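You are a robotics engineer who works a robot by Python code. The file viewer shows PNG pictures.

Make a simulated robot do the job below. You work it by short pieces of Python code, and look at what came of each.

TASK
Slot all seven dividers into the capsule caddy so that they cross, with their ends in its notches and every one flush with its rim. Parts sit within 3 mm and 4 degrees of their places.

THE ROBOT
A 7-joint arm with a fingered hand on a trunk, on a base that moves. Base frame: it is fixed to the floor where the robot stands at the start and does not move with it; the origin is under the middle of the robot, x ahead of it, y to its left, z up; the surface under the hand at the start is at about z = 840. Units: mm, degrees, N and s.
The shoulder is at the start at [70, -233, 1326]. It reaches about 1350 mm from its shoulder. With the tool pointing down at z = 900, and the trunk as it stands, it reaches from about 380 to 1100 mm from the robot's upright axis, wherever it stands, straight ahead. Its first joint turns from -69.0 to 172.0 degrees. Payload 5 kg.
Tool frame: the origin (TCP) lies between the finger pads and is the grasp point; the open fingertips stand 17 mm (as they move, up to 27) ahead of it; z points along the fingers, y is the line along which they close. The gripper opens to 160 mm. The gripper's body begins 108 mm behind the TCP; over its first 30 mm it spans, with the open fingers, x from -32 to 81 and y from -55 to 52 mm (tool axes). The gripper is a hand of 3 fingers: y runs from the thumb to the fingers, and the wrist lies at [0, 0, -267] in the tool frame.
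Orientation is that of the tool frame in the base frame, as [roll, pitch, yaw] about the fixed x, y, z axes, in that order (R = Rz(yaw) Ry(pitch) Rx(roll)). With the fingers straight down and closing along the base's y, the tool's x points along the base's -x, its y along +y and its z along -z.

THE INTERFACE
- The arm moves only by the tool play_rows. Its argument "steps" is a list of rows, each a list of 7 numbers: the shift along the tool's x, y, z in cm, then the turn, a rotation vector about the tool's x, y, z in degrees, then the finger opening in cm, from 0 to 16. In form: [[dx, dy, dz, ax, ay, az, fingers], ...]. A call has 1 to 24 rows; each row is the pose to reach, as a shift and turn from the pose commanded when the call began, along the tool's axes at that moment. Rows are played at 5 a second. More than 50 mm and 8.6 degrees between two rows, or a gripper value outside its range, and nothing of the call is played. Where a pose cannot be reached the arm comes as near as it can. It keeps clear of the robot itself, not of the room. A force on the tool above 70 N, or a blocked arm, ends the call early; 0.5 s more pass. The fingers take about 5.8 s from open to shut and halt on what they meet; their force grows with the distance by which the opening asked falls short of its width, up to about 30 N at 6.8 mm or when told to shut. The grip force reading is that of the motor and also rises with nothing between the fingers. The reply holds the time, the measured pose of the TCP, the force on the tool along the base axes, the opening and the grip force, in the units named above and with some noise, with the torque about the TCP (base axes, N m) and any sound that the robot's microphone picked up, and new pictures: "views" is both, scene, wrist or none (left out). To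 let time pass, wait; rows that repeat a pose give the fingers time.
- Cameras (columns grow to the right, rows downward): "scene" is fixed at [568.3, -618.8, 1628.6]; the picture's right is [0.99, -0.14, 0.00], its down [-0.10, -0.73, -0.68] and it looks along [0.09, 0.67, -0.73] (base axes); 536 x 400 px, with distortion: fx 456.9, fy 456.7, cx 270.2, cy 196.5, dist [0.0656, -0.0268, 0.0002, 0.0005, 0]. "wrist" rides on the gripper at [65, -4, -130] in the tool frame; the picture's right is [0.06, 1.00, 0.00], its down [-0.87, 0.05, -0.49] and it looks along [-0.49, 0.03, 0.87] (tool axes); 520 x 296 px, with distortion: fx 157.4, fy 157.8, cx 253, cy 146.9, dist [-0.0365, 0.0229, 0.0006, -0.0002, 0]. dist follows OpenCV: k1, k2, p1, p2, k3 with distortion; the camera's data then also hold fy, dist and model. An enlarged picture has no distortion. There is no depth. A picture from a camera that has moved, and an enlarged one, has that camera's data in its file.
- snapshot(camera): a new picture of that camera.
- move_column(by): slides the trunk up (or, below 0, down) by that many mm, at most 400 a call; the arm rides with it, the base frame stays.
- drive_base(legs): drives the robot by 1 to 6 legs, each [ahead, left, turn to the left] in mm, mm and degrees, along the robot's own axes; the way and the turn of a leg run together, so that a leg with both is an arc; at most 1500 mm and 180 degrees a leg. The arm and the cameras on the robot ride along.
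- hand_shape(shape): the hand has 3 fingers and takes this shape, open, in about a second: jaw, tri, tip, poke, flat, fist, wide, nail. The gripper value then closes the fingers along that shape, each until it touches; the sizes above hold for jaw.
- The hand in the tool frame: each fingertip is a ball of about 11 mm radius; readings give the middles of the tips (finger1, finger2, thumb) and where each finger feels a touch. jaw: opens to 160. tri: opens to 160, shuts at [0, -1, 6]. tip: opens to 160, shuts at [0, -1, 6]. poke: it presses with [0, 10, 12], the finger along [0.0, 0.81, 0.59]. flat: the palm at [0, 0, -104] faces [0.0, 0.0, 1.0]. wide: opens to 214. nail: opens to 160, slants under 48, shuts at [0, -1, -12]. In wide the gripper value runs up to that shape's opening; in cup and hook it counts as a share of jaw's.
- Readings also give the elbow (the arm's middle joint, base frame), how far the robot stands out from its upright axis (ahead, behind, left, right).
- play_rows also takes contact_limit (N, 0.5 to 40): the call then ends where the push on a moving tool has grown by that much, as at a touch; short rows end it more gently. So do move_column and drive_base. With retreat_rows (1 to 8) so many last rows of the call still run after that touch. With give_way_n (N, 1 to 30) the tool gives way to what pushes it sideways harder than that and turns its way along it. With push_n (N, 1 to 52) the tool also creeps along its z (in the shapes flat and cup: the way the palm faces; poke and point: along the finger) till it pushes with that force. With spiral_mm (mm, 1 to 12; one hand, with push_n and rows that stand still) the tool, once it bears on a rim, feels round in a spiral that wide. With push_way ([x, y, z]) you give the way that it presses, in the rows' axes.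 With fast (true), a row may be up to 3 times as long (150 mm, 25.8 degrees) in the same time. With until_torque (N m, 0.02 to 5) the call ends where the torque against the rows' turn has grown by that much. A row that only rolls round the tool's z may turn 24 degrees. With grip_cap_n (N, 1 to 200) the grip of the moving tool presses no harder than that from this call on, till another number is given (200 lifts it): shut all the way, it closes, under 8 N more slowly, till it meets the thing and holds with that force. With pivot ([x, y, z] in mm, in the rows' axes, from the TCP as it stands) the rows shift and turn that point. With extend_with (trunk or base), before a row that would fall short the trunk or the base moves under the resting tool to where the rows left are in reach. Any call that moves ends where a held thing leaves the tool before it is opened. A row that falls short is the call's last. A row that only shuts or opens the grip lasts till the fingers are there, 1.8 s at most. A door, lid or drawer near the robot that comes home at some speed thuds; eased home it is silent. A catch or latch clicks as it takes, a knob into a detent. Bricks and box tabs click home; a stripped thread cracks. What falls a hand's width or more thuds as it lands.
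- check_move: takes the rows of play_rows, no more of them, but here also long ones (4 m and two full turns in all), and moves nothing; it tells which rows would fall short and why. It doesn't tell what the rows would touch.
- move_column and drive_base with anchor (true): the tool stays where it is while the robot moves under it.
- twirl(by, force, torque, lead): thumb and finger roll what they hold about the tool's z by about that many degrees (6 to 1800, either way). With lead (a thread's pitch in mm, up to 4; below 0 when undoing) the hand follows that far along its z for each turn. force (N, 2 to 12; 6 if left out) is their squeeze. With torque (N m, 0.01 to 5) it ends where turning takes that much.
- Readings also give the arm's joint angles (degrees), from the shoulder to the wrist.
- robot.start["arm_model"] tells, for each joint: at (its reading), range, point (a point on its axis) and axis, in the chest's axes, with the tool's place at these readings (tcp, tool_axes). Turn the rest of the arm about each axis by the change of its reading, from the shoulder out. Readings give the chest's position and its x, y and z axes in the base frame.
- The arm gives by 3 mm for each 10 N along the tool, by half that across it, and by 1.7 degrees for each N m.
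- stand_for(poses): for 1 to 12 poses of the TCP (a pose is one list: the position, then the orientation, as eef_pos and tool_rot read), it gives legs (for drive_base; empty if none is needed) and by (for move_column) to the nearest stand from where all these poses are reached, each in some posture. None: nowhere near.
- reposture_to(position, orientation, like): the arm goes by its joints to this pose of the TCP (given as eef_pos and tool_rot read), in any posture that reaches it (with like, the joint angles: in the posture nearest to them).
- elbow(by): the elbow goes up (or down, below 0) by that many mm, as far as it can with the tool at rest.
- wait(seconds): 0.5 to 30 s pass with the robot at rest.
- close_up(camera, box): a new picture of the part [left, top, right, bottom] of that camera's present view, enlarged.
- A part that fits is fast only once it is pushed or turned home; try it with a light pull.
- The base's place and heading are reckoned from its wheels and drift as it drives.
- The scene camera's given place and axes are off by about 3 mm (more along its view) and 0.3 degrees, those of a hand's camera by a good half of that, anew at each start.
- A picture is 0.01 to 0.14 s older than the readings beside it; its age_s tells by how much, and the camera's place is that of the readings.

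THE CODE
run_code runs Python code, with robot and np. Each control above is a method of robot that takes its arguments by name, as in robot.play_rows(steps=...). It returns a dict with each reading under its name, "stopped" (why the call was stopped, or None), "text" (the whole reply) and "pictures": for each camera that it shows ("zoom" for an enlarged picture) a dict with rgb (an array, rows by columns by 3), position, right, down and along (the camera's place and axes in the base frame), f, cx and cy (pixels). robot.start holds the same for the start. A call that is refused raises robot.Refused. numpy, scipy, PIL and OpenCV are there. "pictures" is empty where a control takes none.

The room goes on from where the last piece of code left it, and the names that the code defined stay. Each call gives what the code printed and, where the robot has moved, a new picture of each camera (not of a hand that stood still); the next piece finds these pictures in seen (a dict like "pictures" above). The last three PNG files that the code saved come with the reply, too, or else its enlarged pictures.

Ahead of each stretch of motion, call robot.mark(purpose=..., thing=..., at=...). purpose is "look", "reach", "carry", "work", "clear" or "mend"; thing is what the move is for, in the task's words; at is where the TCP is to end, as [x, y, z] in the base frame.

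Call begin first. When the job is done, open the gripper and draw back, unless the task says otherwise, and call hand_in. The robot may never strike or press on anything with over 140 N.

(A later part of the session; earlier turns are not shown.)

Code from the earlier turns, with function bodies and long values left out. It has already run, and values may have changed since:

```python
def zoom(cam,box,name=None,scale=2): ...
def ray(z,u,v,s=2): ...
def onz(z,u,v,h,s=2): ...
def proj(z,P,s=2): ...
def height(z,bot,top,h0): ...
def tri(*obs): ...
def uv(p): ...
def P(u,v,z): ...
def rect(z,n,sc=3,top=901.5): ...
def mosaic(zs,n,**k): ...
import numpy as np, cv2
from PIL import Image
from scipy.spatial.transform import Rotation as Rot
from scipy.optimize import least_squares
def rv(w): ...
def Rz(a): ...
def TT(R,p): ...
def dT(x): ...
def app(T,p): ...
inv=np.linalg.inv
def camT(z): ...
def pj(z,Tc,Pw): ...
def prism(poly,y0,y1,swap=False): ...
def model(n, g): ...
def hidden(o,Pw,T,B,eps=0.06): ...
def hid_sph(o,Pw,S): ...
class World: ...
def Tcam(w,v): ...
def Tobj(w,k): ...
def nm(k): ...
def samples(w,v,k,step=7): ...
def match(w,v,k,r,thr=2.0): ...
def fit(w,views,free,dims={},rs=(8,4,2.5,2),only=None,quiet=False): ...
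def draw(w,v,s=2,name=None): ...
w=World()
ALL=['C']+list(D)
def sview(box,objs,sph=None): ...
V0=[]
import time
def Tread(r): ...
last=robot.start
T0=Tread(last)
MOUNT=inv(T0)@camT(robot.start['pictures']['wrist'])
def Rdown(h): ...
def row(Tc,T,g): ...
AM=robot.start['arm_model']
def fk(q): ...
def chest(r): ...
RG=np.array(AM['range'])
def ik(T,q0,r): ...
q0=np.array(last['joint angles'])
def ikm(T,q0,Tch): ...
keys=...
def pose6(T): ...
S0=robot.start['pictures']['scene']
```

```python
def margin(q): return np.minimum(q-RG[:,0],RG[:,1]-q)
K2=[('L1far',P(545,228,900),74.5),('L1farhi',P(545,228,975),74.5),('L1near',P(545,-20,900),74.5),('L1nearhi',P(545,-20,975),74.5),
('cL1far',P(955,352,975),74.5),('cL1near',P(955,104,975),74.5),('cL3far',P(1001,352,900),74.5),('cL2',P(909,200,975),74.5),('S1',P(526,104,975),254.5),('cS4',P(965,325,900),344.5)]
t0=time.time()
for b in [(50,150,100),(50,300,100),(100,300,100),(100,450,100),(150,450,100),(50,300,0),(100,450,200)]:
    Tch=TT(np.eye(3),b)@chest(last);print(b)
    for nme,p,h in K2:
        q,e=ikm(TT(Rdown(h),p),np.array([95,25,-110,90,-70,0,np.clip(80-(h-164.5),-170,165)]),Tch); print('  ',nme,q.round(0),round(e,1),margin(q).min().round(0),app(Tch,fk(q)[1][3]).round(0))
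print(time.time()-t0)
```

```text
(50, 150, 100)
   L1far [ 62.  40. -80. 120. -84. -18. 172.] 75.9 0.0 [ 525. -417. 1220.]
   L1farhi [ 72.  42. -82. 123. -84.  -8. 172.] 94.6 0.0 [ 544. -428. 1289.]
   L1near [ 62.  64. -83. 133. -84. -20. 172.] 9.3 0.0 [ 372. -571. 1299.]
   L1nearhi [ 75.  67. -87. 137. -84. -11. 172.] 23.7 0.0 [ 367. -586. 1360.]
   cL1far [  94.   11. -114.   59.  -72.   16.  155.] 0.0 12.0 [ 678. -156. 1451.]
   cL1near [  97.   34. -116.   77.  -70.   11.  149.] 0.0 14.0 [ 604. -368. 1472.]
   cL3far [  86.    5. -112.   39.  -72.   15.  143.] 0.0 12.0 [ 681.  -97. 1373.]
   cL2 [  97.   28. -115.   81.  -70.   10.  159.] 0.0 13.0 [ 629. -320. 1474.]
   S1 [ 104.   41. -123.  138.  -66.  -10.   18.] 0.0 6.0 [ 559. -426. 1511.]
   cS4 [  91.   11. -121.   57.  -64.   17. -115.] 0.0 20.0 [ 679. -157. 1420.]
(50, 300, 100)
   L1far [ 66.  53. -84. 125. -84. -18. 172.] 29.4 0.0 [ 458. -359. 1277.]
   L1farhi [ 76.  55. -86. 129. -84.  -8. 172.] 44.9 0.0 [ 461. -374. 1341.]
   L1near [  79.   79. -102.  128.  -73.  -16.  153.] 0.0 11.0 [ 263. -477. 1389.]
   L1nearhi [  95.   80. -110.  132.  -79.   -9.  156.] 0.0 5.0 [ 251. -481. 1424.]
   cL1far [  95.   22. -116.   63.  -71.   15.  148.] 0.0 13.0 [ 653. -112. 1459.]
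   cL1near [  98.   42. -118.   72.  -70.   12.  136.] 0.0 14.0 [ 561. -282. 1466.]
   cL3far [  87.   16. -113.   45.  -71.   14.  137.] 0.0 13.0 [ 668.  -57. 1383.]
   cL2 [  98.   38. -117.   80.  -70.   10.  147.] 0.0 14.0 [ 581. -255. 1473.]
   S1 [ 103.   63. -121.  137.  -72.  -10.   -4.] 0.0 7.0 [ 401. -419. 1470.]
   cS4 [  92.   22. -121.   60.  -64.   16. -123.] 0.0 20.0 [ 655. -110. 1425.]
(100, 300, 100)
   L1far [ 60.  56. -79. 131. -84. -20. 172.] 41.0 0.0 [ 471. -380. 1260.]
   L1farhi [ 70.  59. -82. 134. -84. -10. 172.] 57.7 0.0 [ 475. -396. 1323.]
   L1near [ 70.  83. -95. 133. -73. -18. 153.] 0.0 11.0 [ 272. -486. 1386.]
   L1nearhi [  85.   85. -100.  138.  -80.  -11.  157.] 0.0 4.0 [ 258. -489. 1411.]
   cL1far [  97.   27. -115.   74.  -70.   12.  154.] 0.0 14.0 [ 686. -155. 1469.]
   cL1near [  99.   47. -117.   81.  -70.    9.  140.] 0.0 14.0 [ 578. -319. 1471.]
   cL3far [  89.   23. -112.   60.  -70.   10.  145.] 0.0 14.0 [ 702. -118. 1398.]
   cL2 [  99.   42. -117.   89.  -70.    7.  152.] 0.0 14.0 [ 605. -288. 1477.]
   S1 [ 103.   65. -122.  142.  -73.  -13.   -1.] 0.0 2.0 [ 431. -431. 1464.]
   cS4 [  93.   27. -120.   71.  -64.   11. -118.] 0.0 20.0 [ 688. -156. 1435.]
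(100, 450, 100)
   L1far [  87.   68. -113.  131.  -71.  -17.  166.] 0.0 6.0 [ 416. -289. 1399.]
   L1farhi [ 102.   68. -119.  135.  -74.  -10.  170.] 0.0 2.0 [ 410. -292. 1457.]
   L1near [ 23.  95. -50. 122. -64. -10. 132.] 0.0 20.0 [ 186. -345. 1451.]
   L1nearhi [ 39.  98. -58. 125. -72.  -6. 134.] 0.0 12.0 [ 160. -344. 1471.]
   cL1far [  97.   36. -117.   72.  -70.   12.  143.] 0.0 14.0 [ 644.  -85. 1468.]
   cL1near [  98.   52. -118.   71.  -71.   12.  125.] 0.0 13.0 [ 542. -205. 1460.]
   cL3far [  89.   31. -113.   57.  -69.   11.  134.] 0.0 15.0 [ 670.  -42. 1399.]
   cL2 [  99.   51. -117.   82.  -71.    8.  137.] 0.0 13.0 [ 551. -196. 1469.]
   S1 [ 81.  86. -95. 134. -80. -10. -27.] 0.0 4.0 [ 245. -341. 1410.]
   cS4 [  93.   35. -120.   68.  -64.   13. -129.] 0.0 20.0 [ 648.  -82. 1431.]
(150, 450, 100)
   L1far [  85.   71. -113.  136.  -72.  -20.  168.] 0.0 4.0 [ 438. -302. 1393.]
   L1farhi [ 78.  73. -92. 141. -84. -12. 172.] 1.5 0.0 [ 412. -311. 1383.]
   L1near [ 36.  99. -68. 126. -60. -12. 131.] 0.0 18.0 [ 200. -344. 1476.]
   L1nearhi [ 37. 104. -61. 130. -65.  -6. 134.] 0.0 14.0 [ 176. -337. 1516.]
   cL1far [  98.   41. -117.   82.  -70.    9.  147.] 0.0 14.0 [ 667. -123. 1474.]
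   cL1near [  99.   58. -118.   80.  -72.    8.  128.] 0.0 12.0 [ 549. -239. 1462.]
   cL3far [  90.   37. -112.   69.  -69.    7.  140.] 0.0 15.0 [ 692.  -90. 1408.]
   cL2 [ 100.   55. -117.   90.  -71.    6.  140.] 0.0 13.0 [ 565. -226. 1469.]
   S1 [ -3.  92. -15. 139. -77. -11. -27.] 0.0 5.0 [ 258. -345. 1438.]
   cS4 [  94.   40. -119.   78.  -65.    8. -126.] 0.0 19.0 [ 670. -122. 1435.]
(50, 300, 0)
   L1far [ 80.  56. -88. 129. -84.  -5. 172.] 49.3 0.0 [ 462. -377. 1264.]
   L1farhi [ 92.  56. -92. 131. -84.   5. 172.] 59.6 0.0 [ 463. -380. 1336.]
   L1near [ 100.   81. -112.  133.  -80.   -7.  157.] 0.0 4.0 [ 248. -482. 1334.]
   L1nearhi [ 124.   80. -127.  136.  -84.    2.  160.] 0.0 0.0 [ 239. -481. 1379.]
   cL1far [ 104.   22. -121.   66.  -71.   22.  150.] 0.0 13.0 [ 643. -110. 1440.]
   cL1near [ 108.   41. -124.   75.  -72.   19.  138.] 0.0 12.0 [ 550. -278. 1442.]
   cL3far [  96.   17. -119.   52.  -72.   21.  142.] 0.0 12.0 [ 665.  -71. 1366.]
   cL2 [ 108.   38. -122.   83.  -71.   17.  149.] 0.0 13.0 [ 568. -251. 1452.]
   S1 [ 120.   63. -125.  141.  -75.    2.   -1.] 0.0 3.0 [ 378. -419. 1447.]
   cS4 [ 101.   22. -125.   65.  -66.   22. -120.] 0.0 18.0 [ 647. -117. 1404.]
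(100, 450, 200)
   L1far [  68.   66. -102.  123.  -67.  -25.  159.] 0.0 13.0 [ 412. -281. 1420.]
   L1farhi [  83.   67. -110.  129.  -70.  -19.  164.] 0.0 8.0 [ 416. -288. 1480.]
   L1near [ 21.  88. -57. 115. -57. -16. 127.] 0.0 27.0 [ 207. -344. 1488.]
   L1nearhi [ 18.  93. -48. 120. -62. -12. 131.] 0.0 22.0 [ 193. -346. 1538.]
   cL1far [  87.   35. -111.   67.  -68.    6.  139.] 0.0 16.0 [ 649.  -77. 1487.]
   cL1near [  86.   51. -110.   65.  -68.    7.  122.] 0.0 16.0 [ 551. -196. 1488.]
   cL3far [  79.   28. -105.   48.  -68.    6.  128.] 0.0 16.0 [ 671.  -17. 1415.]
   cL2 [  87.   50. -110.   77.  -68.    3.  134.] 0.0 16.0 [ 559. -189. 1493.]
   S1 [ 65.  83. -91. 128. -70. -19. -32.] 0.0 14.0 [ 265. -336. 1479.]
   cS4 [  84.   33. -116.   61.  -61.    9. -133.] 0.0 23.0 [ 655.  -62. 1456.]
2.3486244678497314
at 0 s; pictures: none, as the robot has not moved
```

```python
def handsph(r,cam):
    T=Tread(r);S=[]
    for tip in np.array(r['fingertips']):
        base=np.array([tip[0],45*np.sign(tip[1]),-110])
        for f in np.linspace(0,1,14): S.append([*(tip+(base-tip)*f),13+min(f*30,8)])
    if cam=='scene':
        for z in range(-120,-330,-25): S.append([0,0,z,65])
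        S.append([65,0,-135,35])
    else:
        for y in (-40,-20,0,20,40): S.append([10,y,-125,25])
    S=np.array(S,float);S[:,:3]=app(T,S[:,:3]);return S
NK=[0]
def wviews(boxes,objs,r):
    NK[0]+=1;key='k%d'%NK[0];w.x[key]=np.zeros(6);sp=handsph(r,'wrist')
    return [dict(z=robot.close_up(camera='wrist',box=[int(a) for a in b])['pictures']['zoom'],cam='wrist',key=key,objs=list(objs),sph=sp) for b in boxes]
VW0=wviews([[0,5,130,80],[0,80,130,160]],ALL,last)
Z_start_full=robot.snapshot(camera='scene')['pictures']['scene']
robot.mark(purpose='reach',thing='first long divider',at=[666,-43,900])
r=robot.move_column(by=200,anchor=True);print(r['text'])
if not r['stopped']:
    r=robot.drive_base(legs=[[100,450,0]],anchor=True);print(r['text'])
last=r
```

```text
clock: 3.5
eef_pos: [605.3, 341.3, 1094.6]
tool_rot: [-179.9, -0.1, 180.0]
contact_force: [-0.1, -0.8, 0.5]
moment: [0.02, 0.02, 0.01]
gripper_width: 159.8
grip_force: 0.1
shape: jaw
fingertips: [[14.4, 90.3, 6.0], [-14.9, 90.1, 5.8], [-0.1, -92.1, 5.5]]
joint angles: [96.0, -13.0, -105.0, 86.7, -74.0, 6.7, 99.8]
elbow: [606.5, -69.8, 1569.5]
trunk travel left (down, up): [-916.0, 24.0]
robot x, y, heading: [0.8, 0.3, -0.2]
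stands out: [693.0, 280.0, 443.0, 316.0]
chest position: [7.0, -0.3, 1522.3]
chest axes: [[1.0, 0.0, -0.0048], [0.0, 1.0, 0.0], [0.0048, 0.0, 1.0]]
clock: 13.2
eef_pos: [606.5, 332.9, 1094.8]
tool_rot: [-179.9, -0.1, 179.6]
contact_force: [0.6, -0.3, -0.1]
moment: [-0.02, 0.03, -0.02]
gripper_width: 159.9
grip_force: 0.2
shape: jaw
fingertips: [[14.4, 90.3, 6.0], [-14.9, 90.1, 5.8], [-0.1, -92.1, 5.5]]
joint angles: [98.5, 32.8, -111.1, 135.1, -73.4, -6.6, 100.1]
elbow: [660.1, -65.7, 1585.8]
trunk travel left (down, up): [-916.0, 24.0]
robot x, y, heading: [99.4, 445.9, -0.7]
stands out: [644.0, 280.0, 280.0, 603.0]
chest position: [109.7, 441.2, 1525.4]
chest axes: [[1.0, -0.0064, -0.0044], [0.0064, 1.0, 0.0032], [0.0044, -0.0032, 1.0]]
at 13 s; pictures: scene, wrist, 039_zoom.png, 040_zoom.png
```

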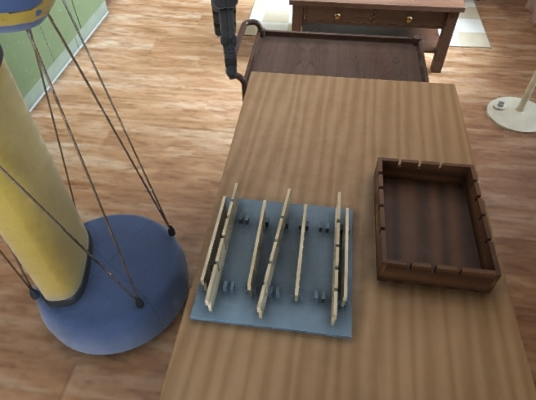

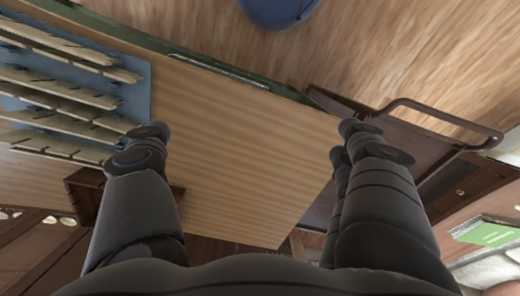

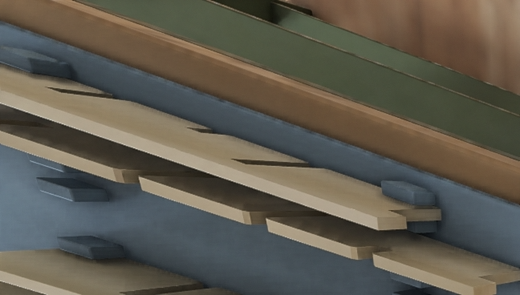

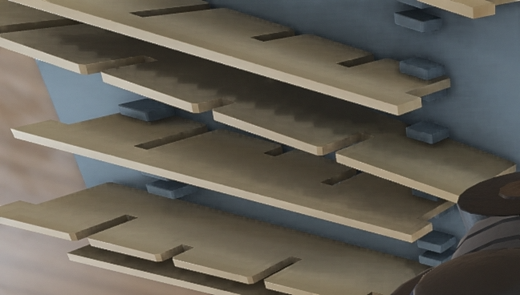

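```python
print(seen['scene']['position'],seen['scene']['along'])
VW1=wviews([[0,5,130,80],[0,80,130,160]],ALL,last)
fit(w,VW0,{'k1':[10,1]},rs=(10,6,3,2))
w.x['k2']=w.x['k1'].copy()
fit(w,VW1,{'k2':[10,1]},rs=(16,12,8,5,3,2))
Image.fromarray(np.vstack([draw(w,v) for v in VW1])).save('o1.png')
for vv in (VW0,VW1):
    G=camT(vv[0]['z'])@inv(Tcam(w,vv[0]));print(Rot.from_matrix(G[:3,:3]).as_rotvec(degrees=True),app(G,w.T['L2'][:3,3])-w.T['L2'][:3,3])
```

```text
[ 568.3 -618.8 1628.6] [ 0.09  0.67 -0.73]
n 1286 med 0.17 in 0.94
  k1 [0.17, -2.97, -0.13, -0.15, -0.05, -0.07] sd [0.22, 0.21, 0.27, 0.03, 0.03, 0.01]
n 1256 med 0.17 in 0.94
  k2 [7.47, -3.0, 1.01, -0.18, -0.05, -0.19] sd [0.23, 0.22, 0.28, 0.03, 0.03, 0.02]
[ 0.07  0.15 -0.04] [1.49 0.28 0.54]
[ 0.13  0.19 -0.14] [ 0.45 -6.9   1.05]
at 13 s; pictures: o1.png
```

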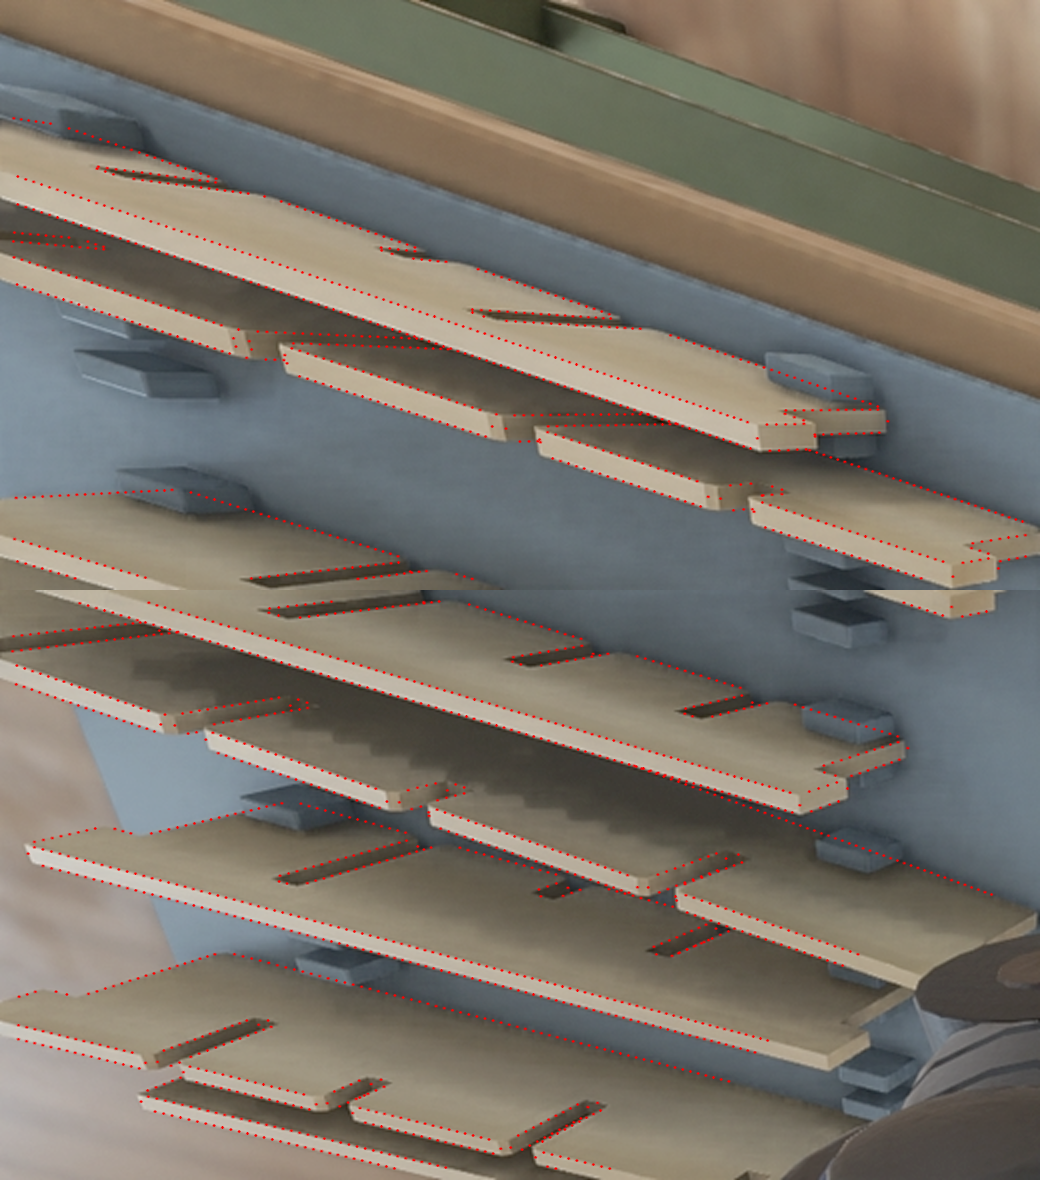

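```python
def shift_world(G):
    for k in w.T: w.T[k]=G@w.T[k]
    Ts=camT(S0); d=inv(Ts)@G@Ts@dT(w.x['scene']); w.x['scene']=np.r_[d[:3,3],Rot.from_matrix(d[:3,:3]).as_rotvec(degrees=True)]
c=w.T['L2'][:3,3].copy()
shift_world(TT(np.eye(3),c+[0.45,-6.9,0.8])@TT(Rz(-0.14),[0,0,0])@TT(np.eye(3),-c))
from scipy.ndimage import gaussian_filter1d
def Tnow():
    return camT(robot.snapshot(camera='wrist')['pictures']['wrist'])@inv(MOUNT)
def heading(T): 
    h=np.degrees(np.arctan2(T[1,0],T[0,0])); return h+360 if h<20 else h
def path(Ts,g,vmax=40,wmax=8.0,smooth=0,nmin=2,ramp=3):
    # Ts: poses from the present one on; heading turns the way that the wrist allows
    X=np.array([np.r_[T[:3,3],heading(T),Rot.from_matrix(Rdown(heading(T)).T@T[:3,:3]).as_rotvec(degrees=True)] for T in Ts])
    def cost(X): 
        d=np.diff(X,axis=0);return np.r_[0,np.cumsum(np.maximum(np.linalg.norm(d[:,:3],axis=1)/vmax,np.linalg.norm(d[:,3:],axis=1)/wmax)+1e-9)]
    c=cost(X);s=np.linspace(0,c[-1],600);Y=np.stack([np.interp(s,c,X[:,i]) for i in range(7)],1)
    if smooth:
        n=299;E=np.vstack([2*Y[0]-Y[n:0:-1],Y,2*Y[-1]-Y[-2:-n-2:-1]]);Y=gaussian_filter1d(E,smooth/c[-1]*600,axis=0)[n:-n]
    c=cost(Y);N=nmin
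    while True:
        i=np.arange(N);sp=np.minimum(1,np.minimum(i+1,N-i)/ramp)
        if sp.sum()>=c[-1]: break
        N+=1
    s=np.cumsum(sp)/sp.sum()*c[-1];Y=np.stack([np.interp(s,c,Y[:,i]) for i in range(7)],1)
    gs=g if callable(g) else (lambda y:g)
    return [[float(a) for a in row(Ts[0],TT(Rdown(y[3])@rv(y[4:]),y[:3]),gs(y))] for y in Y]
def brief(r):
    print({k:r[k] for k in r if k in('stopped','clock','eef_pos','tool_rot','contact_force','moment','gripper_width','grip_force','fingertips','joint angles') or k not in robot.start})
def play(rows,**k):
    global last
    last=robot.play_rows(steps=rows,**k);brief(last);return last
def grasp_pose(n,xl,hd,dz):
    T=w.T[n];h=heading(T);h=h+180*round((hd-h)/180)
    return TT(Rdown(h),app(T,[xl,0,0])+[0,0,dz])
Tg=grasp_pose('L2',-30,74.5,45);print(Tg,heading(Tg))
rows=path([Tnow(),Tg],20,nmin=22,ramp=5);print(len(rows));ck=robot.check_move(steps=rows);print(ck['text'])
if 'every row' in ck['text']:
    robot.mark(purpose='reach',thing='long divider in the middle of the rack',at=[float(a) for a in grasp_pose('L2',-30,74.5,-3)[:3,3]])
    play(rows+[rows[-1]]*2)
```

```text
[[  0.35   0.94   0.   665.47]
 [  0.94  -0.35   0.   -52.34]
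 [  0.     0.    -1.   947.64]
 [  0.     0.     0.     1.  ]] 69.52999144792196
22
every row is in reach
fingertips at the last pose, as now bent (base frame): [[753.0, -67.0, 943.0], [742.0, -95.0, 943.0], [577.0, -18.0, 944.0]]
{'stopped': None, 'clock': 18.9, 'eef_pos': [663.7, -51.2, 948.6], 'tool_rot': [179.7, -0.3, 69.5], 'contact_force': [-0.4, 0.3, -0.3], 'mean force': [0.25, -0.02, -0.06], 'moment': [-0.02, 0.02, 0.02], 'gripper_width': 19.9, 'grip_force': 0.1, 'fingertips': [[15.6, 21.0, 6.2], [-15.2, 21.5, 6.0], [-0.3, -21.9, 5.6]], 'joint angles': [91.0, 70.6, -120.2, 114.8, -62.6, -12.0, 151.4], "joints allow a turn about the tool's z of": [20.0, -320.0]}
at 19 s; pictures: scene, wrist
```

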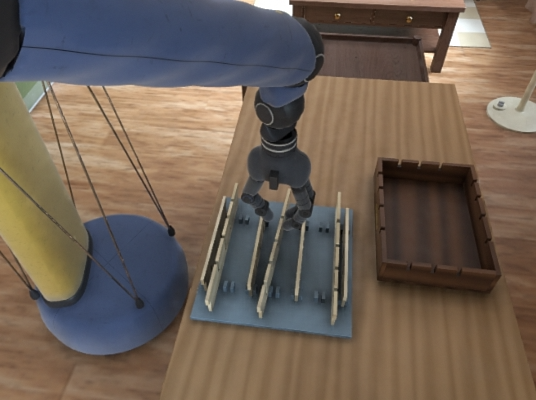

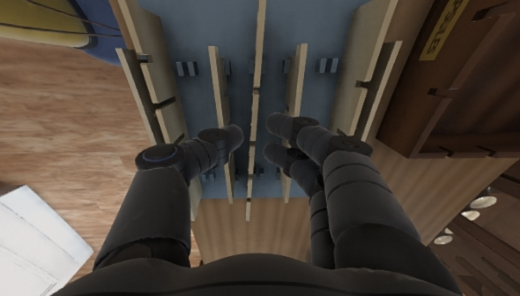

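```python
Hs=zoom('scene',[232,170,322,237],'h1.png')
Hw=zoom('wrist',[120,90,390,210],'h2.png')
Tn=Tnow();print(Tn)
im=np.array(Image.open('h1.png'));im=(255*(im/255.)**0.6).astype(np.uint8)
for zz in range(-60,30,10):
    q=(pj(Hs,camT(Hs)@dT(w.x['scene']),app(Tn,[[0,yy,zz] for yy in range(-100,1,10)]))[0]+.5)*2-.5
    for p in q: cv2.circle(im,tuple(int(a) for a in p),3 if zz==0 else 2,(255,0,0),-1)
    q=(pj(Hs,camT(Hs)@dT(w.x['scene']),app(Tn,[[-15,yy,zz] for yy in range(10,101,10)]))[0]+.5)*2-.5
    for p in q: cv2.circle(im,tuple(int(a) for a in p),3 if zz==0 else 2,(0,255,0),-1)
Image.fromarray(im).save('h3.png')
```

```text
[[  0.35   0.94   0.   661.75]
 [  0.94  -0.35   0.   -52.78]
 [  0.     0.    -1.   948.44]
 [  0.     0.     0.     1.  ]]
at 19 s; pictures: h1.png, h2.png, h3.png
```

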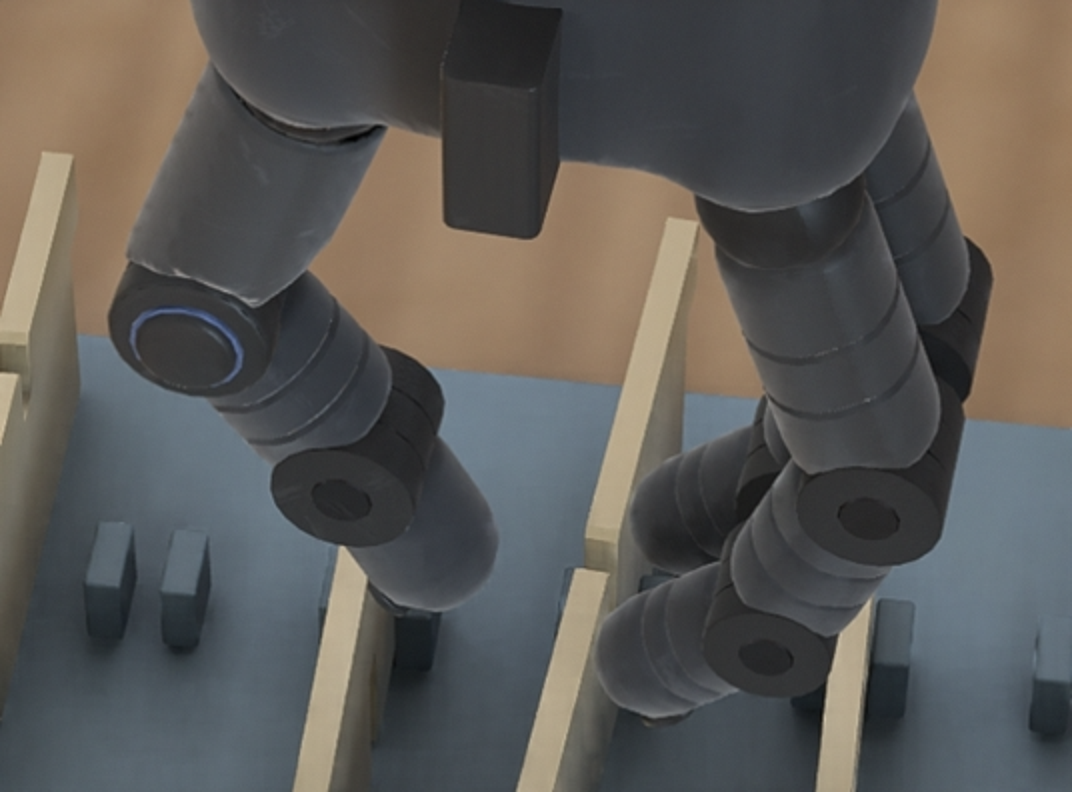

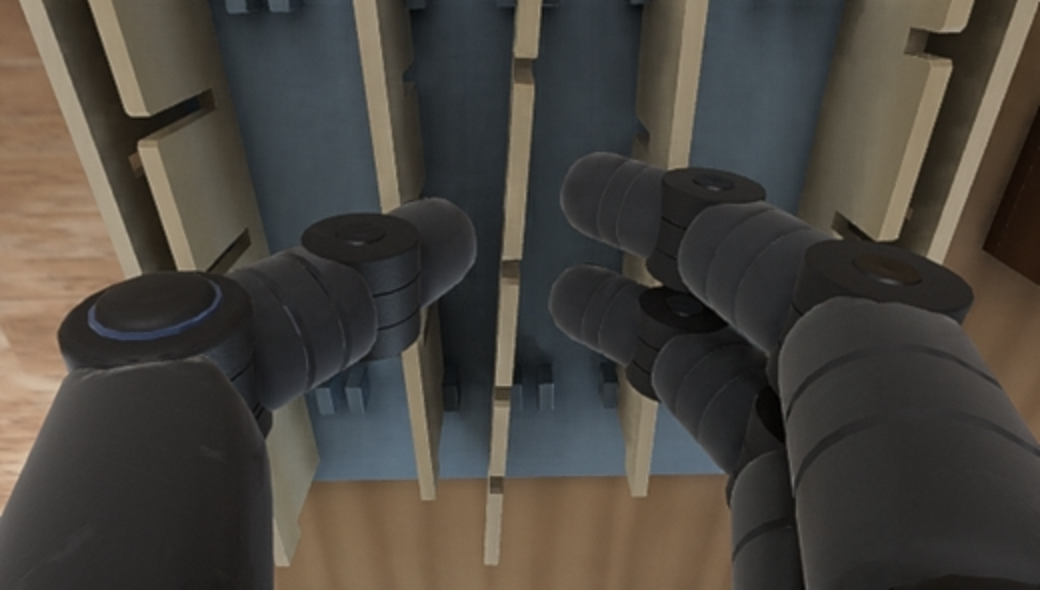

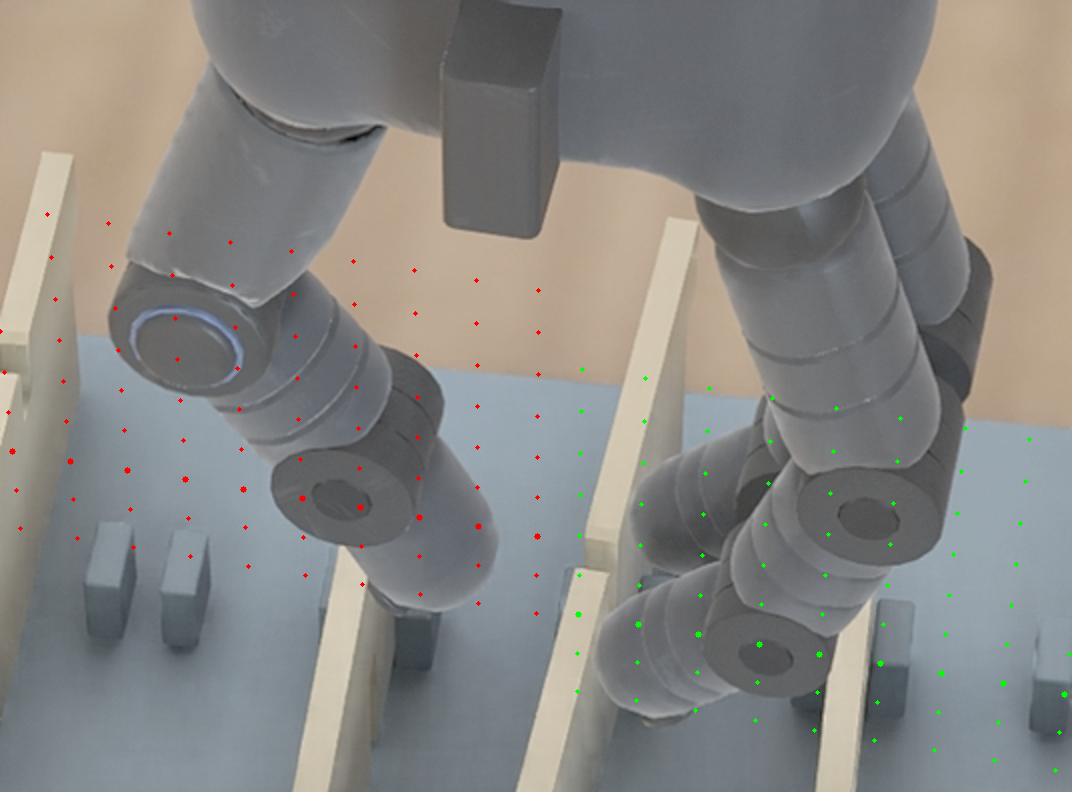

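```python
print(inv(Tread(last))@camT(Hw)); print(inv(Tread(r))@camT(VW1[0]['z']))
def handsph(r,cam):
    T=Tread(r);S=[]
    for i,tip in enumerate(np.array(r['fingertips'])):
        y=tip[1]
        ch=[(y,tip[2],13),(y+21,-9,15),(47+y*0.5,-48,17),(42,-110,17)] if i<2 else [(y,tip[2],13),(y-9,-15,17),(-44+y*0.5,-50,21),(-38,-110,20)]
        for a,b in zip(ch[:-1],ch[1:]):
            for f in np.linspace(0,1,6): S.append([tip[0],*(np.array(a)*(1-f)+np.array(b)*f)])
    if cam=='scene':
        for y in (-25,0,25): S.append([0,y,-135,42])
        for z in range(-160,-360,-20): S.append([0,0,z,45])
        S+=[[65,0,-135,30],[-30,0,-100,18]]
    else:
        for y in (-40,-20,0,20,40): S.append([5,y,-125,25])
    S=np.array(S,float);S[:,:3]=app(T,S[:,:3]);return S
VW2=wviews([[100,0,260,110],[250,0,410,110],[160,140,340,235],[370,0,520,170]],ALL,last)
fit(w,VW2,{'k3':[5,0.5]},rs=(12,8,5,3,2))
Image.fromarray(np.vstack([np.hstack([draw(w,v,1) for v in VW2[:2]]),np.hstack([draw(w,v,1) for v in VW2[2:]])])).save('o1.png')
def tipsdraw(z,Tc,r,s=2,T=None):
    im=cv2.resize(z['rgb'],None,fx=s,fy=s,interpolation=cv2.INTER_CUBIC);im=(255*(im/255.)**0.6).astype(np.uint8)
    for tip in app(Tread(r) if T is None else T,r['fingertips']):
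        d=tip-Tc[:3,3];L=np.linalg.norm(d);d/=L;a=np.cross(d,[1,0,0]);a/=np.linalg.norm(a);b=np.cross(d,a)
        an=np.linspace(0,2*np.pi,40)[:,None];rr=11/np.sqrt(1-(11/L)**2)
        for p in pj(z,Tc,tip+rr*(np.cos(an)*a+np.sin(an)*b))[0]: cv2.circle(im,tuple(int(round(c)) for c in ((p+.5)*s-.5)*16),16,(255,0,0),-1,cv2.LINE_AA,4)
    return im
Ht=zoom('wrist',[200,105,320,175])
Image.fromarray(tipsdraw(Ht,camT(Ht),last)).save('o2.png')
```

```text
[[   0.06   -0.87   -0.49   64.37]
 [   1.      0.06    0.03   -4.88]
 [   0.     -0.49    0.87 -129.49]
 [   0.      0.      0.      1.  ]]
[[   0.06   -0.87   -0.49   64.19]
 [   1.      0.05    0.03   -5.48]
 [  -0.     -0.49    0.87 -130.98]
 [   0.      0.      0.      1.  ]]
n 1376 med 0.24 in 0.77
  k3 [1.54, -1.83, 0.64, 0.04, 0.02, 0.01] sd [0.08, 0.13, 0.07, 0.04, 0.02, 0.01]
at 19 s; pictures: o1.png, o2.png
```

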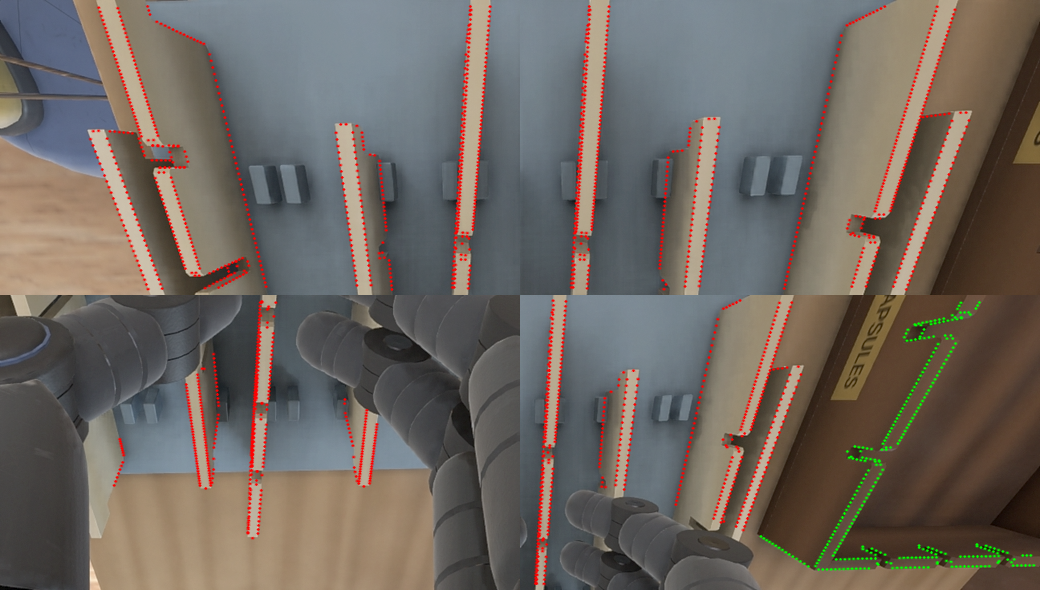

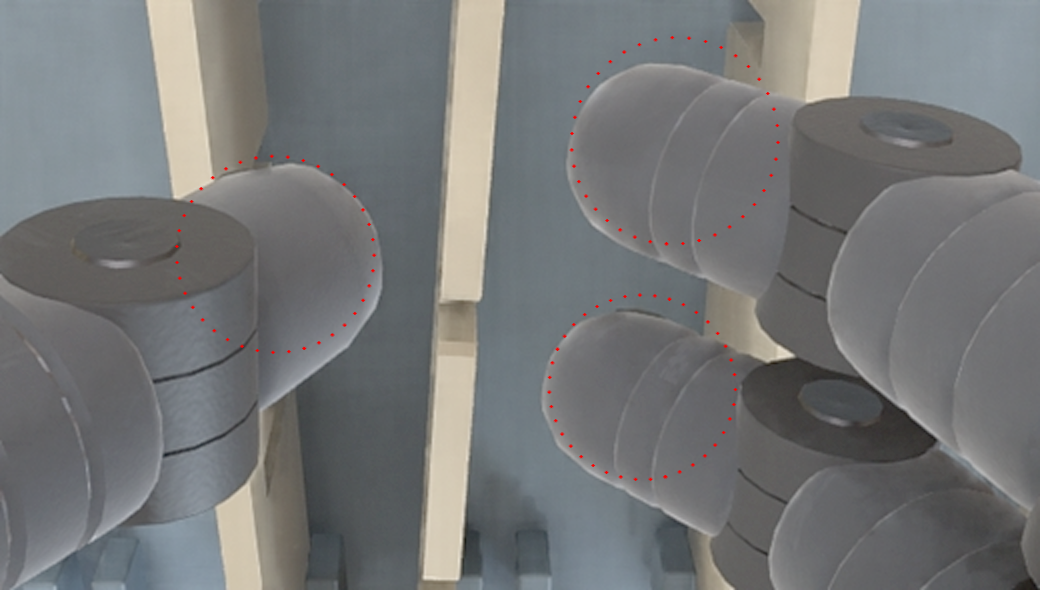

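```python
s=robot.snapshot(camera='wrist');print(s.keys(),s['text'],s['pictures']['wrist']['position'],seen['wrist']['position'],Hw['position'])
for i in range(2):
    rr=robot.wait(seconds=0.5);s=robot.snapshot(camera='wrist')['pictures']['wrist']
    print(rr['eef_pos'],rr['tool_rot'],rr['fingertips'],s['position'],(inv(Tread(rr))@camT(s))[:3,3],rr['chest position'])
last=rr
```

```text
dict_keys(['stopped', 'text', 'taken', 'pictures']) taken [ 680.8   10.4 1078.4] [ 680.8   10.4 1078.4] [ 680.8   10.4 1078.4]
[664.0, -51.7, 948.7] [179.7, -0.3, 69.5] [[15.6, 21.0, 6.2], [-15.2, 21.5, 6.0], [-0.3, -21.9, 5.6]] [ 681.3   11.1 1079.5] [  65.57   -5.11 -130.49] [107.5, 437.7, 1523.5]
[663.9, -51.7, 948.7] [179.7, -0.3, 69.5] [[15.6, 21.0, 6.2], [-15.2, 21.5, 6.0], [-0.3, -21.9, 5.6]] [ 681.3   11.1 1079.5] [  65.6    -5.01 -130.49] [107.5, 437.8, 1523.5]
at 20 s; pictures: scene, wrist
```

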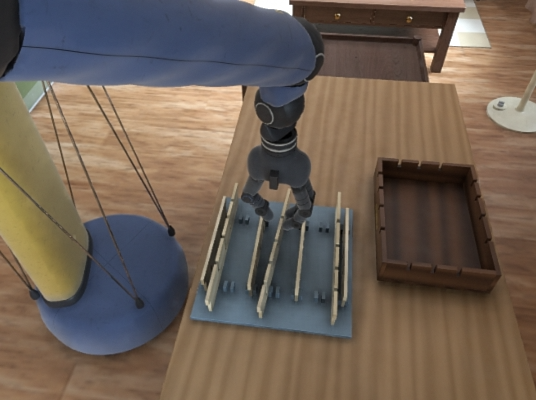

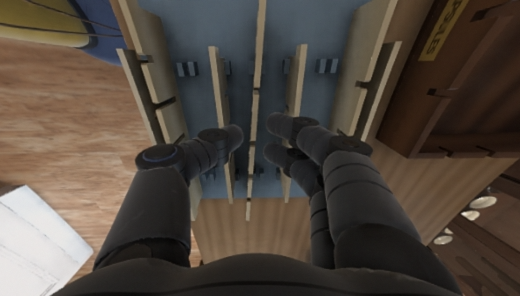

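```python
VW3=wviews([[100,0,260,110],[250,0,410,110],[160,140,340,235],[370,0,520,170]],ALL,last)
fit(w,VW3,{'k4':[5,0.5]},rs=(12,8,5,3,2))
print(Tcam(w,VW2[0])[:3,3],Tcam(w,VW3[0])[:3,3])
for a in (inv(Tcam(w,VW2[0]))@Tcam(w,VW3[0]),inv(camT(VW2[0]['z']))@camT(VW3[0]['z']),inv(MOUNT)@inv(Tread(last))@camT(VW3[0]['z']),inv(MOUNT)@inv(Tread(r))@camT(VW1[0]['z'])): print(Rot.from_matrix(a[:3,:3]).as_rotvec(degrees=True))
draw(w,VW3[0],name='o1.png');
```

```text
n 1366 med 0.24 in 0.76
  k4 [1.24, -1.6, 1.45, 0.05, 0.01, 0.07] sd [0.08, 0.13, 0.07, 0.04, 0.02, 0.01]
[ 682.66   11.18 1076.96] [ 682.7    11.39 1077.46]
[ 0.   -0.01 -0.02]
[-0.01  0.01 -0.08]
[-0.05 -0.08 -0.18]
[ 0.1   0.13 -0.  ]
at 20 s; pictures: o1.png
```

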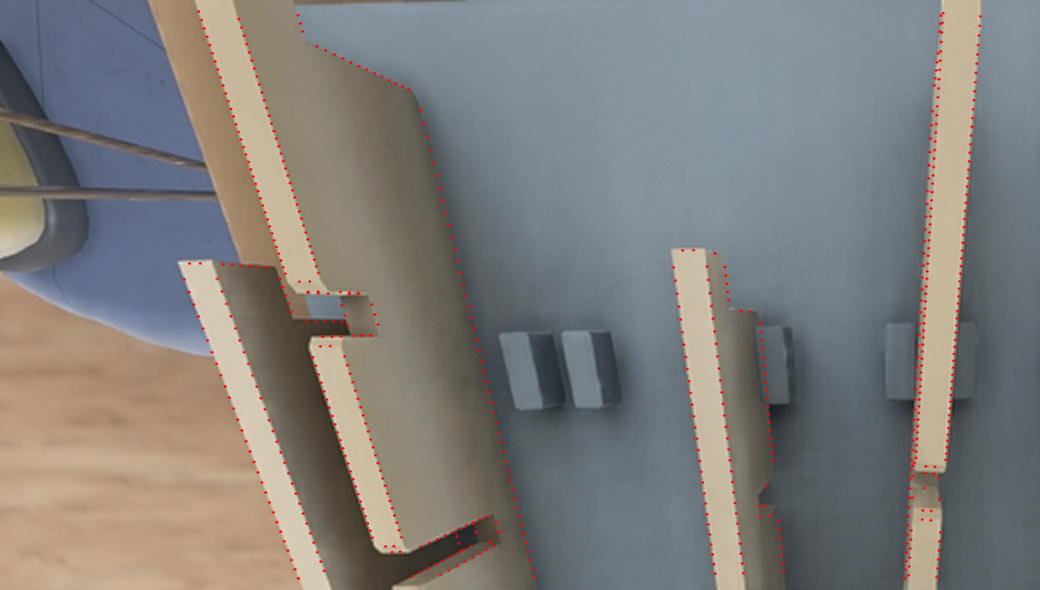

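```python
Ms=[MOUNT,inv(Tread(r))@camT(VW1[0]['z']),inv(TT(Rot.from_euler('xyz',[179.7,-0.3,69.5],degrees=True).as_matrix(),[663.7,-51.2,948.6]))@camT(VW2[0]['z']),inv(Tread(last))@camT(VW3[0]['z'])]
MOUNT=TT(Rot.from_matrix([m[:3,:3] for m in Ms]).mean().as_matrix(),[65.7,-4.9,-129.3])
def setcam(z,T): z['position']=T[:3,3].copy();z['right'],z['down'],z['along']=T[:3,:3].T.copy()
def wviews(boxes,objs,r):
    NK[0]+=1;key='k%d'%NK[0];w.x[key]=np.zeros(6);sp=handsph(r,'wrist');out=[]
    for b in boxes:
        z=robot.close_up(camera='wrist',box=[int(a) for a in b])['pictures']['zoom']
        if not out: Ms.append(inv(Tread(r))@camT(z))
        setcam(z,Tread(r)@MOUNT);out.append(dict(z=z,cam='wrist',key=key,objs=list(objs),sph=sp))
    return out
Tfit=Tcam(w,VW3[0])
G=Tread(last)@MOUNT@inv(Tfit);print('G',Rot.from_matrix(G[:3,:3]).as_rotvec(degrees=True),app(G,c)-c)
for v in VW3: setcam(v['z'],Tread(last)@MOUNT)
shift_world(TT(np.eye(3),app(G,c)-c)); w.x['k4']=np.zeros(6)
fit(w,VW3,{'k4':[5,0.5]},rs=(8,5,3,2))
w.x['k2']=np.array([0,-2,0,-.15,0,0.]);fit(w,VW1,{'k2':[10,1]},rs=(12,8,5,3,2))
free={k:[3,3,2,1.0,0.02,1] for k in ALL}; free['C']=[3,3,2,0.02,0.02,1]; free['scene']=[20,0.5];free['k4']=[0.1,0.2];free['k2']=[2,0.3]
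fit(w,V0+VW1+VW3,free,dims={d:0.5 for d in w.g if d not in('LL','HC')},rs=(4,3,2,2))
for k in ALL: print(k,w.T[k][:3,3],Rot.from_matrix(w.T[k][:3,:3]).as_euler('xyz',degrees=True))
Hs=zoom('scene',[232,170,322,237])
Image.fromarray(tipsdraw(Hs,camT(Hs)@dT(w.x['scene']),last,T=Tcam(w,VW3[0])@inv(MOUNT))).save('o2.png')
```

```text
G [-0.02 -0.07 -0.  ] [-1.04 -0.29  0.85]
n 1360 med 0.24 in 0.76
  k4 [0.21, -0.01, 0.0, -0.0, -0.06, -0.03] sd [0.08, 0.13, 0.07, 0.04, 0.02, 0.01]
n 1293 med 0.17 in 0.94
  k2 [0.45, -2.21, -0.52, -0.19, -0.11, -0.07] sd [0.22, 0.22, 0.26, 0.03, 0.03, 0.01]
n 6908 med 0.12 in 0.94
  C [-0.43, -0.63, 0.84, -0.0, 0.0, -0.02] sd [0.24, 0.7, 0.21, 0.02, 0.02, 0.12]
  S1 [0.33, 0.25, 0.01, 0.09, 0.0, -0.01] sd [0.33, 0.26, 0.18, 0.07, 0.02, 0.13]
  L1 [-0.02, 0.16, 0.4, 0.02, 0.0, -0.01] sd [0.29, 0.26, 0.17, 0.05, 0.02, 0.12]
  S2 [-0.23, -0.21, 0.27, -0.01, -0.0, -0.01] sd [0.21, 0.26, 0.17, 0.06, 0.02, 0.12]
  L2 [-0.33, -0.27, -0.17, 0.01, 0.01, -0.02] sd [0.18, 0.26, 0.15, 0.04, 0.02, 0.12]
  S3 [0.4, 0.22, -0.21, 0.02, 0.0, -0.01] sd [0.22, 0.26, 0.16, 0.05, 0.02, 0.12]
  L3 [-0.22, -0.2, -0.21, 0.0, -0.0, -0.01] sd [0.31, 0.27, 0.16, 0.04, 0.02, 0.12]
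  S4 [-0.34, -0.17, -0.28, -0.01, 0.0, -0.02] sd [0.35, 0.27, 0.17, 0.05, 0.02, 0.13]
  scene [-1.2, 3.99, -6.1, 0.03, 0.1, 0.33] sd [1.44, 0.51, 0.47, 0.03, 0.09, 0.09]
  k4 [0.01, 0.0, 0.0, -0.0, -0.08, -0.04] sd [0.1, 0.1, 0.1, 0.04, 0.07, 0.11]
  k2 [0.57, -1.43, -0.82, -0.08, -0.06, -0.03] sd [0.4, 0.69, 0.49, 0.05, 0.07, 0.11]
{'A': np.float64(214.15), 'B': np.float64(298.29), 'wall': np.float64(8.92), 'nw': np.float64(7.24), 'nd': np.float64(18.08), 'c': np.float64(1.53), 'u1': np.float64(-56.09), 'u2': np.float64(-11.01), 'u3': np.float64(35.08), 'v1': np.float64(-66.02), 'v2': np.float64(-2.96), 'v3': np.float64(50.13), 'v4': np.float64(97.16), 't': np.float64(5.98), 'h': np.float64(55.87), 'sw': np.float64(7.19), 'tab': np.float64(9.13), 'td': np.float64(17.58), 'LS': np.float64(212.99)}
C [990.   -44.82 904.99] [ -0.    -0.   -15.73]
S1 [533.98 -45.21 903.11] [ 0.12  0.   74.28]
L1 [551.62 -49.6  903.01] [ 0.01  0.   74.25]
S2 [618.78 -68.98 903.25] [  -0.08   -0.   -105.74]
L2 [653.8  -80.34 903.32] [   0.01    0.01 -110.49]
S3 [703.56 -92.92 903.12] [ 0.04  0.   74.29]
L3 [ 772.18 -109.74  903.06] [  -0.08   -0.   -105.72]
S4 [ 788.38 -116.87  903.02] [  -0.08    0.   -105.75]
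at 20 s; pictures: o2.png
```

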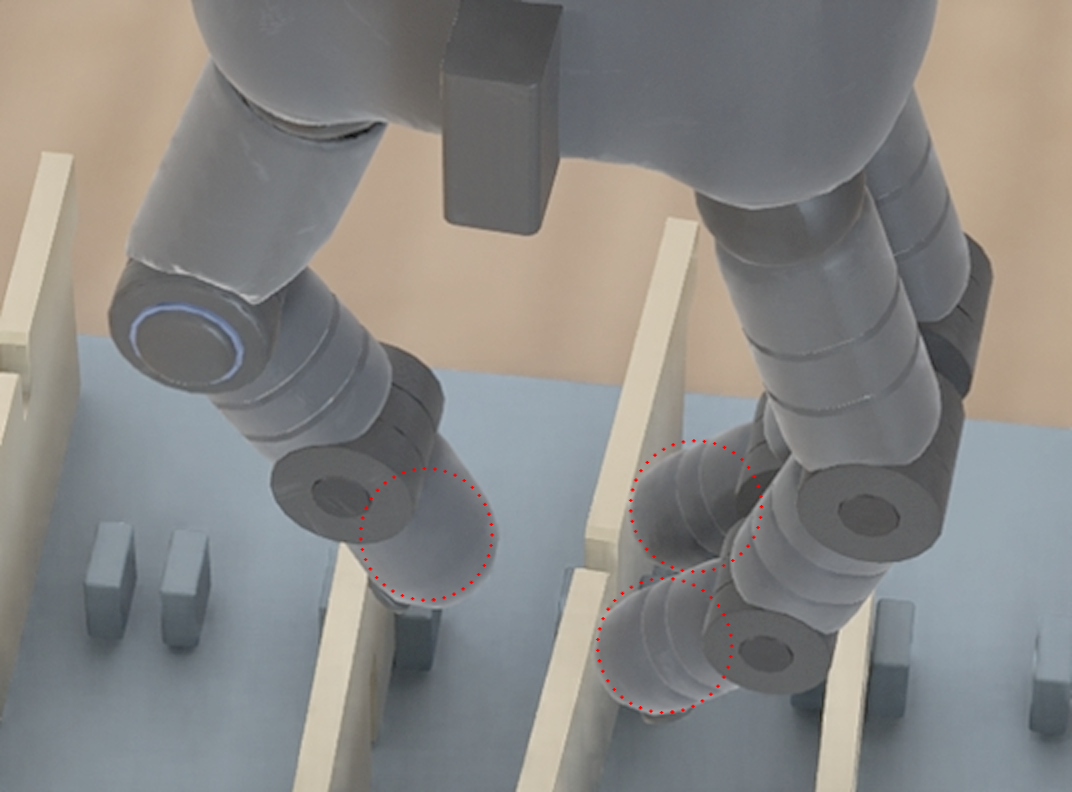

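```python
Ttrue=Tcam(w,VW3[0])@inv(MOUNT)
def intool(z,Tc,u,v,x):
    u=(u+.5)/2-.5;v=(v+.5)/2-.5;d=Tc[:3,:3]@np.array([(u-z['cx'])/z['f'],(v-z['cy'])/z['f'],1]);o=Tc[:3,3];return o+d*(x-o[0])/d[0]
Ts=inv(Ttrue)@camT(Hs)@dT(w.x['scene'])
for hl in (9,10,11,12):
    print(hl,'finger',intool(Hs,Ts,766,652,-15.2-hl),intool(Ht,MOUNT,907,134,15.6+hl),'edge',intool(Hs,Ts,828,655,-15.2-hl),intool(Ht,MOUNT,1021,155,15.6+hl),'low',intool(Hs,Ts,770,694,-15.2-hl))
    print(hl,'thumb',intool(Hs,Ts,342,494,-0.3-hl),intool(Ht,MOUNT,126,250,-.3+hl),'edge',intool(Hs,Ts,271,485,-.3-hl))
Tg=grasp_pose('L2',-30,74.5,0)
for n in ('S2','S3'):
    a,b=app(inv(Tg)@w.T[n],[[-100,0,0],[100,0,0]]);print(n,[round(a[1]+(b[1]-a[1])*(x-a[0])/(b[0]-a[0]),1) for x in (-26,0,26)])
```

```text
9 finger [-24.2   39.6   -7.66] [24.6  40.59 -8.62] edge [-24.2   49.62  -9.46] [ 24.6   50.19 -12.64] low [-24.2   40.63   2.89]
9 thumb [ -9.3  -33.79 -12.01] [  8.7  -34.38 -10.91] edge [ -9.3  -45.8  -11.39]
10 finger [-25.2   39.73  -8.9 ] [ 25.6   39.48 -11.56] edge [-25.2   49.74 -10.7 ] [ 25.6   48.85 -15.47] low [-25.2   40.76   1.63]
10 thumb [-10.3  -33.53 -13.21] [  9.7  -33.86 -12.99] edge [-10.3  -45.52 -12.6 ]
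11 finger [-26.2   39.87 -10.14] [ 26.6   38.38 -14.49] edge [-26.2   49.85 -11.94] [ 26.6   47.51 -18.31] low [-26.2   40.9    0.37]
11 thumb [-11.3  -33.27 -14.42] [ 10.7  -33.34 -15.07] edge [-11.3  -45.24 -13.8 ]
12 finger [-27.2   40.   -11.39] [ 27.6   37.27 -17.43] edge [-27.2   49.97 -13.18] [ 27.6   46.17 -21.15] low [-27.2   41.03  -0.89]
12 thumb [-12.3  -33.01 -15.62] [ 11.7  -32.82 -17.14] edge [-12.3  -44.95 -15.  ]
S2 [np.float64(-37.2), np.float64(-39.4), np.float64(-41.6)]
S3 [np.float64(51.2), np.float64(49.0), np.float64(46.8)]
at 20 s; pictures: none, as the robot has not moved
```

```python
Tg=grasp_pose('L2',-28,74.5,0.8)
rows=path([Ttrue,TT(Tg[:3,:3],Tg[:3,3]+[0,0,20]),Tg],13,vmax=6,ramp=2);print(len(rows))
robot.mark(purpose='reach',thing='long divider in the middle of the rack',at=[float(a) for a in Tg[:3,3]])
play(rows+[rows[-1]]*2,contact_limit=3)
BX=[[100,0,260,110],[250,0,410,110],[160,140,340,250],[370,0,520,170],[0,0,150,170]]
def locate(objs,use=None,boxes=BX,quiet=False):
    vs=wviews(boxes,objs,last)
    fit(w,vs,{vs[0]['key']:[3,0.4]},rs=(12,8,5,3,2),only=use,quiet=quiet)
    return vs,Tcam(w,vs[0])@inv(MOUNT)
vs,Ttrue=locate(ALL)
def show(T): return T[:3,3].round(2).tolist(),Rot.from_matrix(T[:3,:3]).as_rotvec(degrees=True).round(2).tolist()
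print('to go',show(inv(Ttrue)@Tg))
zoom('wrist',[150,70,370,200],'h2.png');
```

```text
9
{'stopped': None, 'clock': 22.4, 'eef_pos': [664.0, -51.6, 903.0], 'tool_rot': [-179.8, 0.2, 69.5], 'contact_force': [0.6, -0.4, 0.3], 'mean force': [-0.17, 0.13, -0.01], 'moment': [0.02, 0.02, 0.0], 'gripper_width': 13.4, 'grip_force': 0.1, 'fingertips': [[14.2, 17.5, 5.9], [-14.5, 16.7, 6.0], [-0.2, -18.4, 4.7]], 'joint angles': [87.3, 68.3, -121.6, 111.4, -58.5, -13.0, 149.9], "joints allow a turn about the tool's z of": [20.0, -320.0]}
n 1697 med 0.15 in 0.93
  k5 [1.07, 1.99, -0.6, -0.06, -0.08, -0.02] sd [0.03, 0.06, 0.03, 0.02, 0.01, 0.01]
to go ([-0.97, -0.45, 0.46], [-0.28, 0.27, -0.03])
at 22 s; pictures: scene, wrist, h2.png
```

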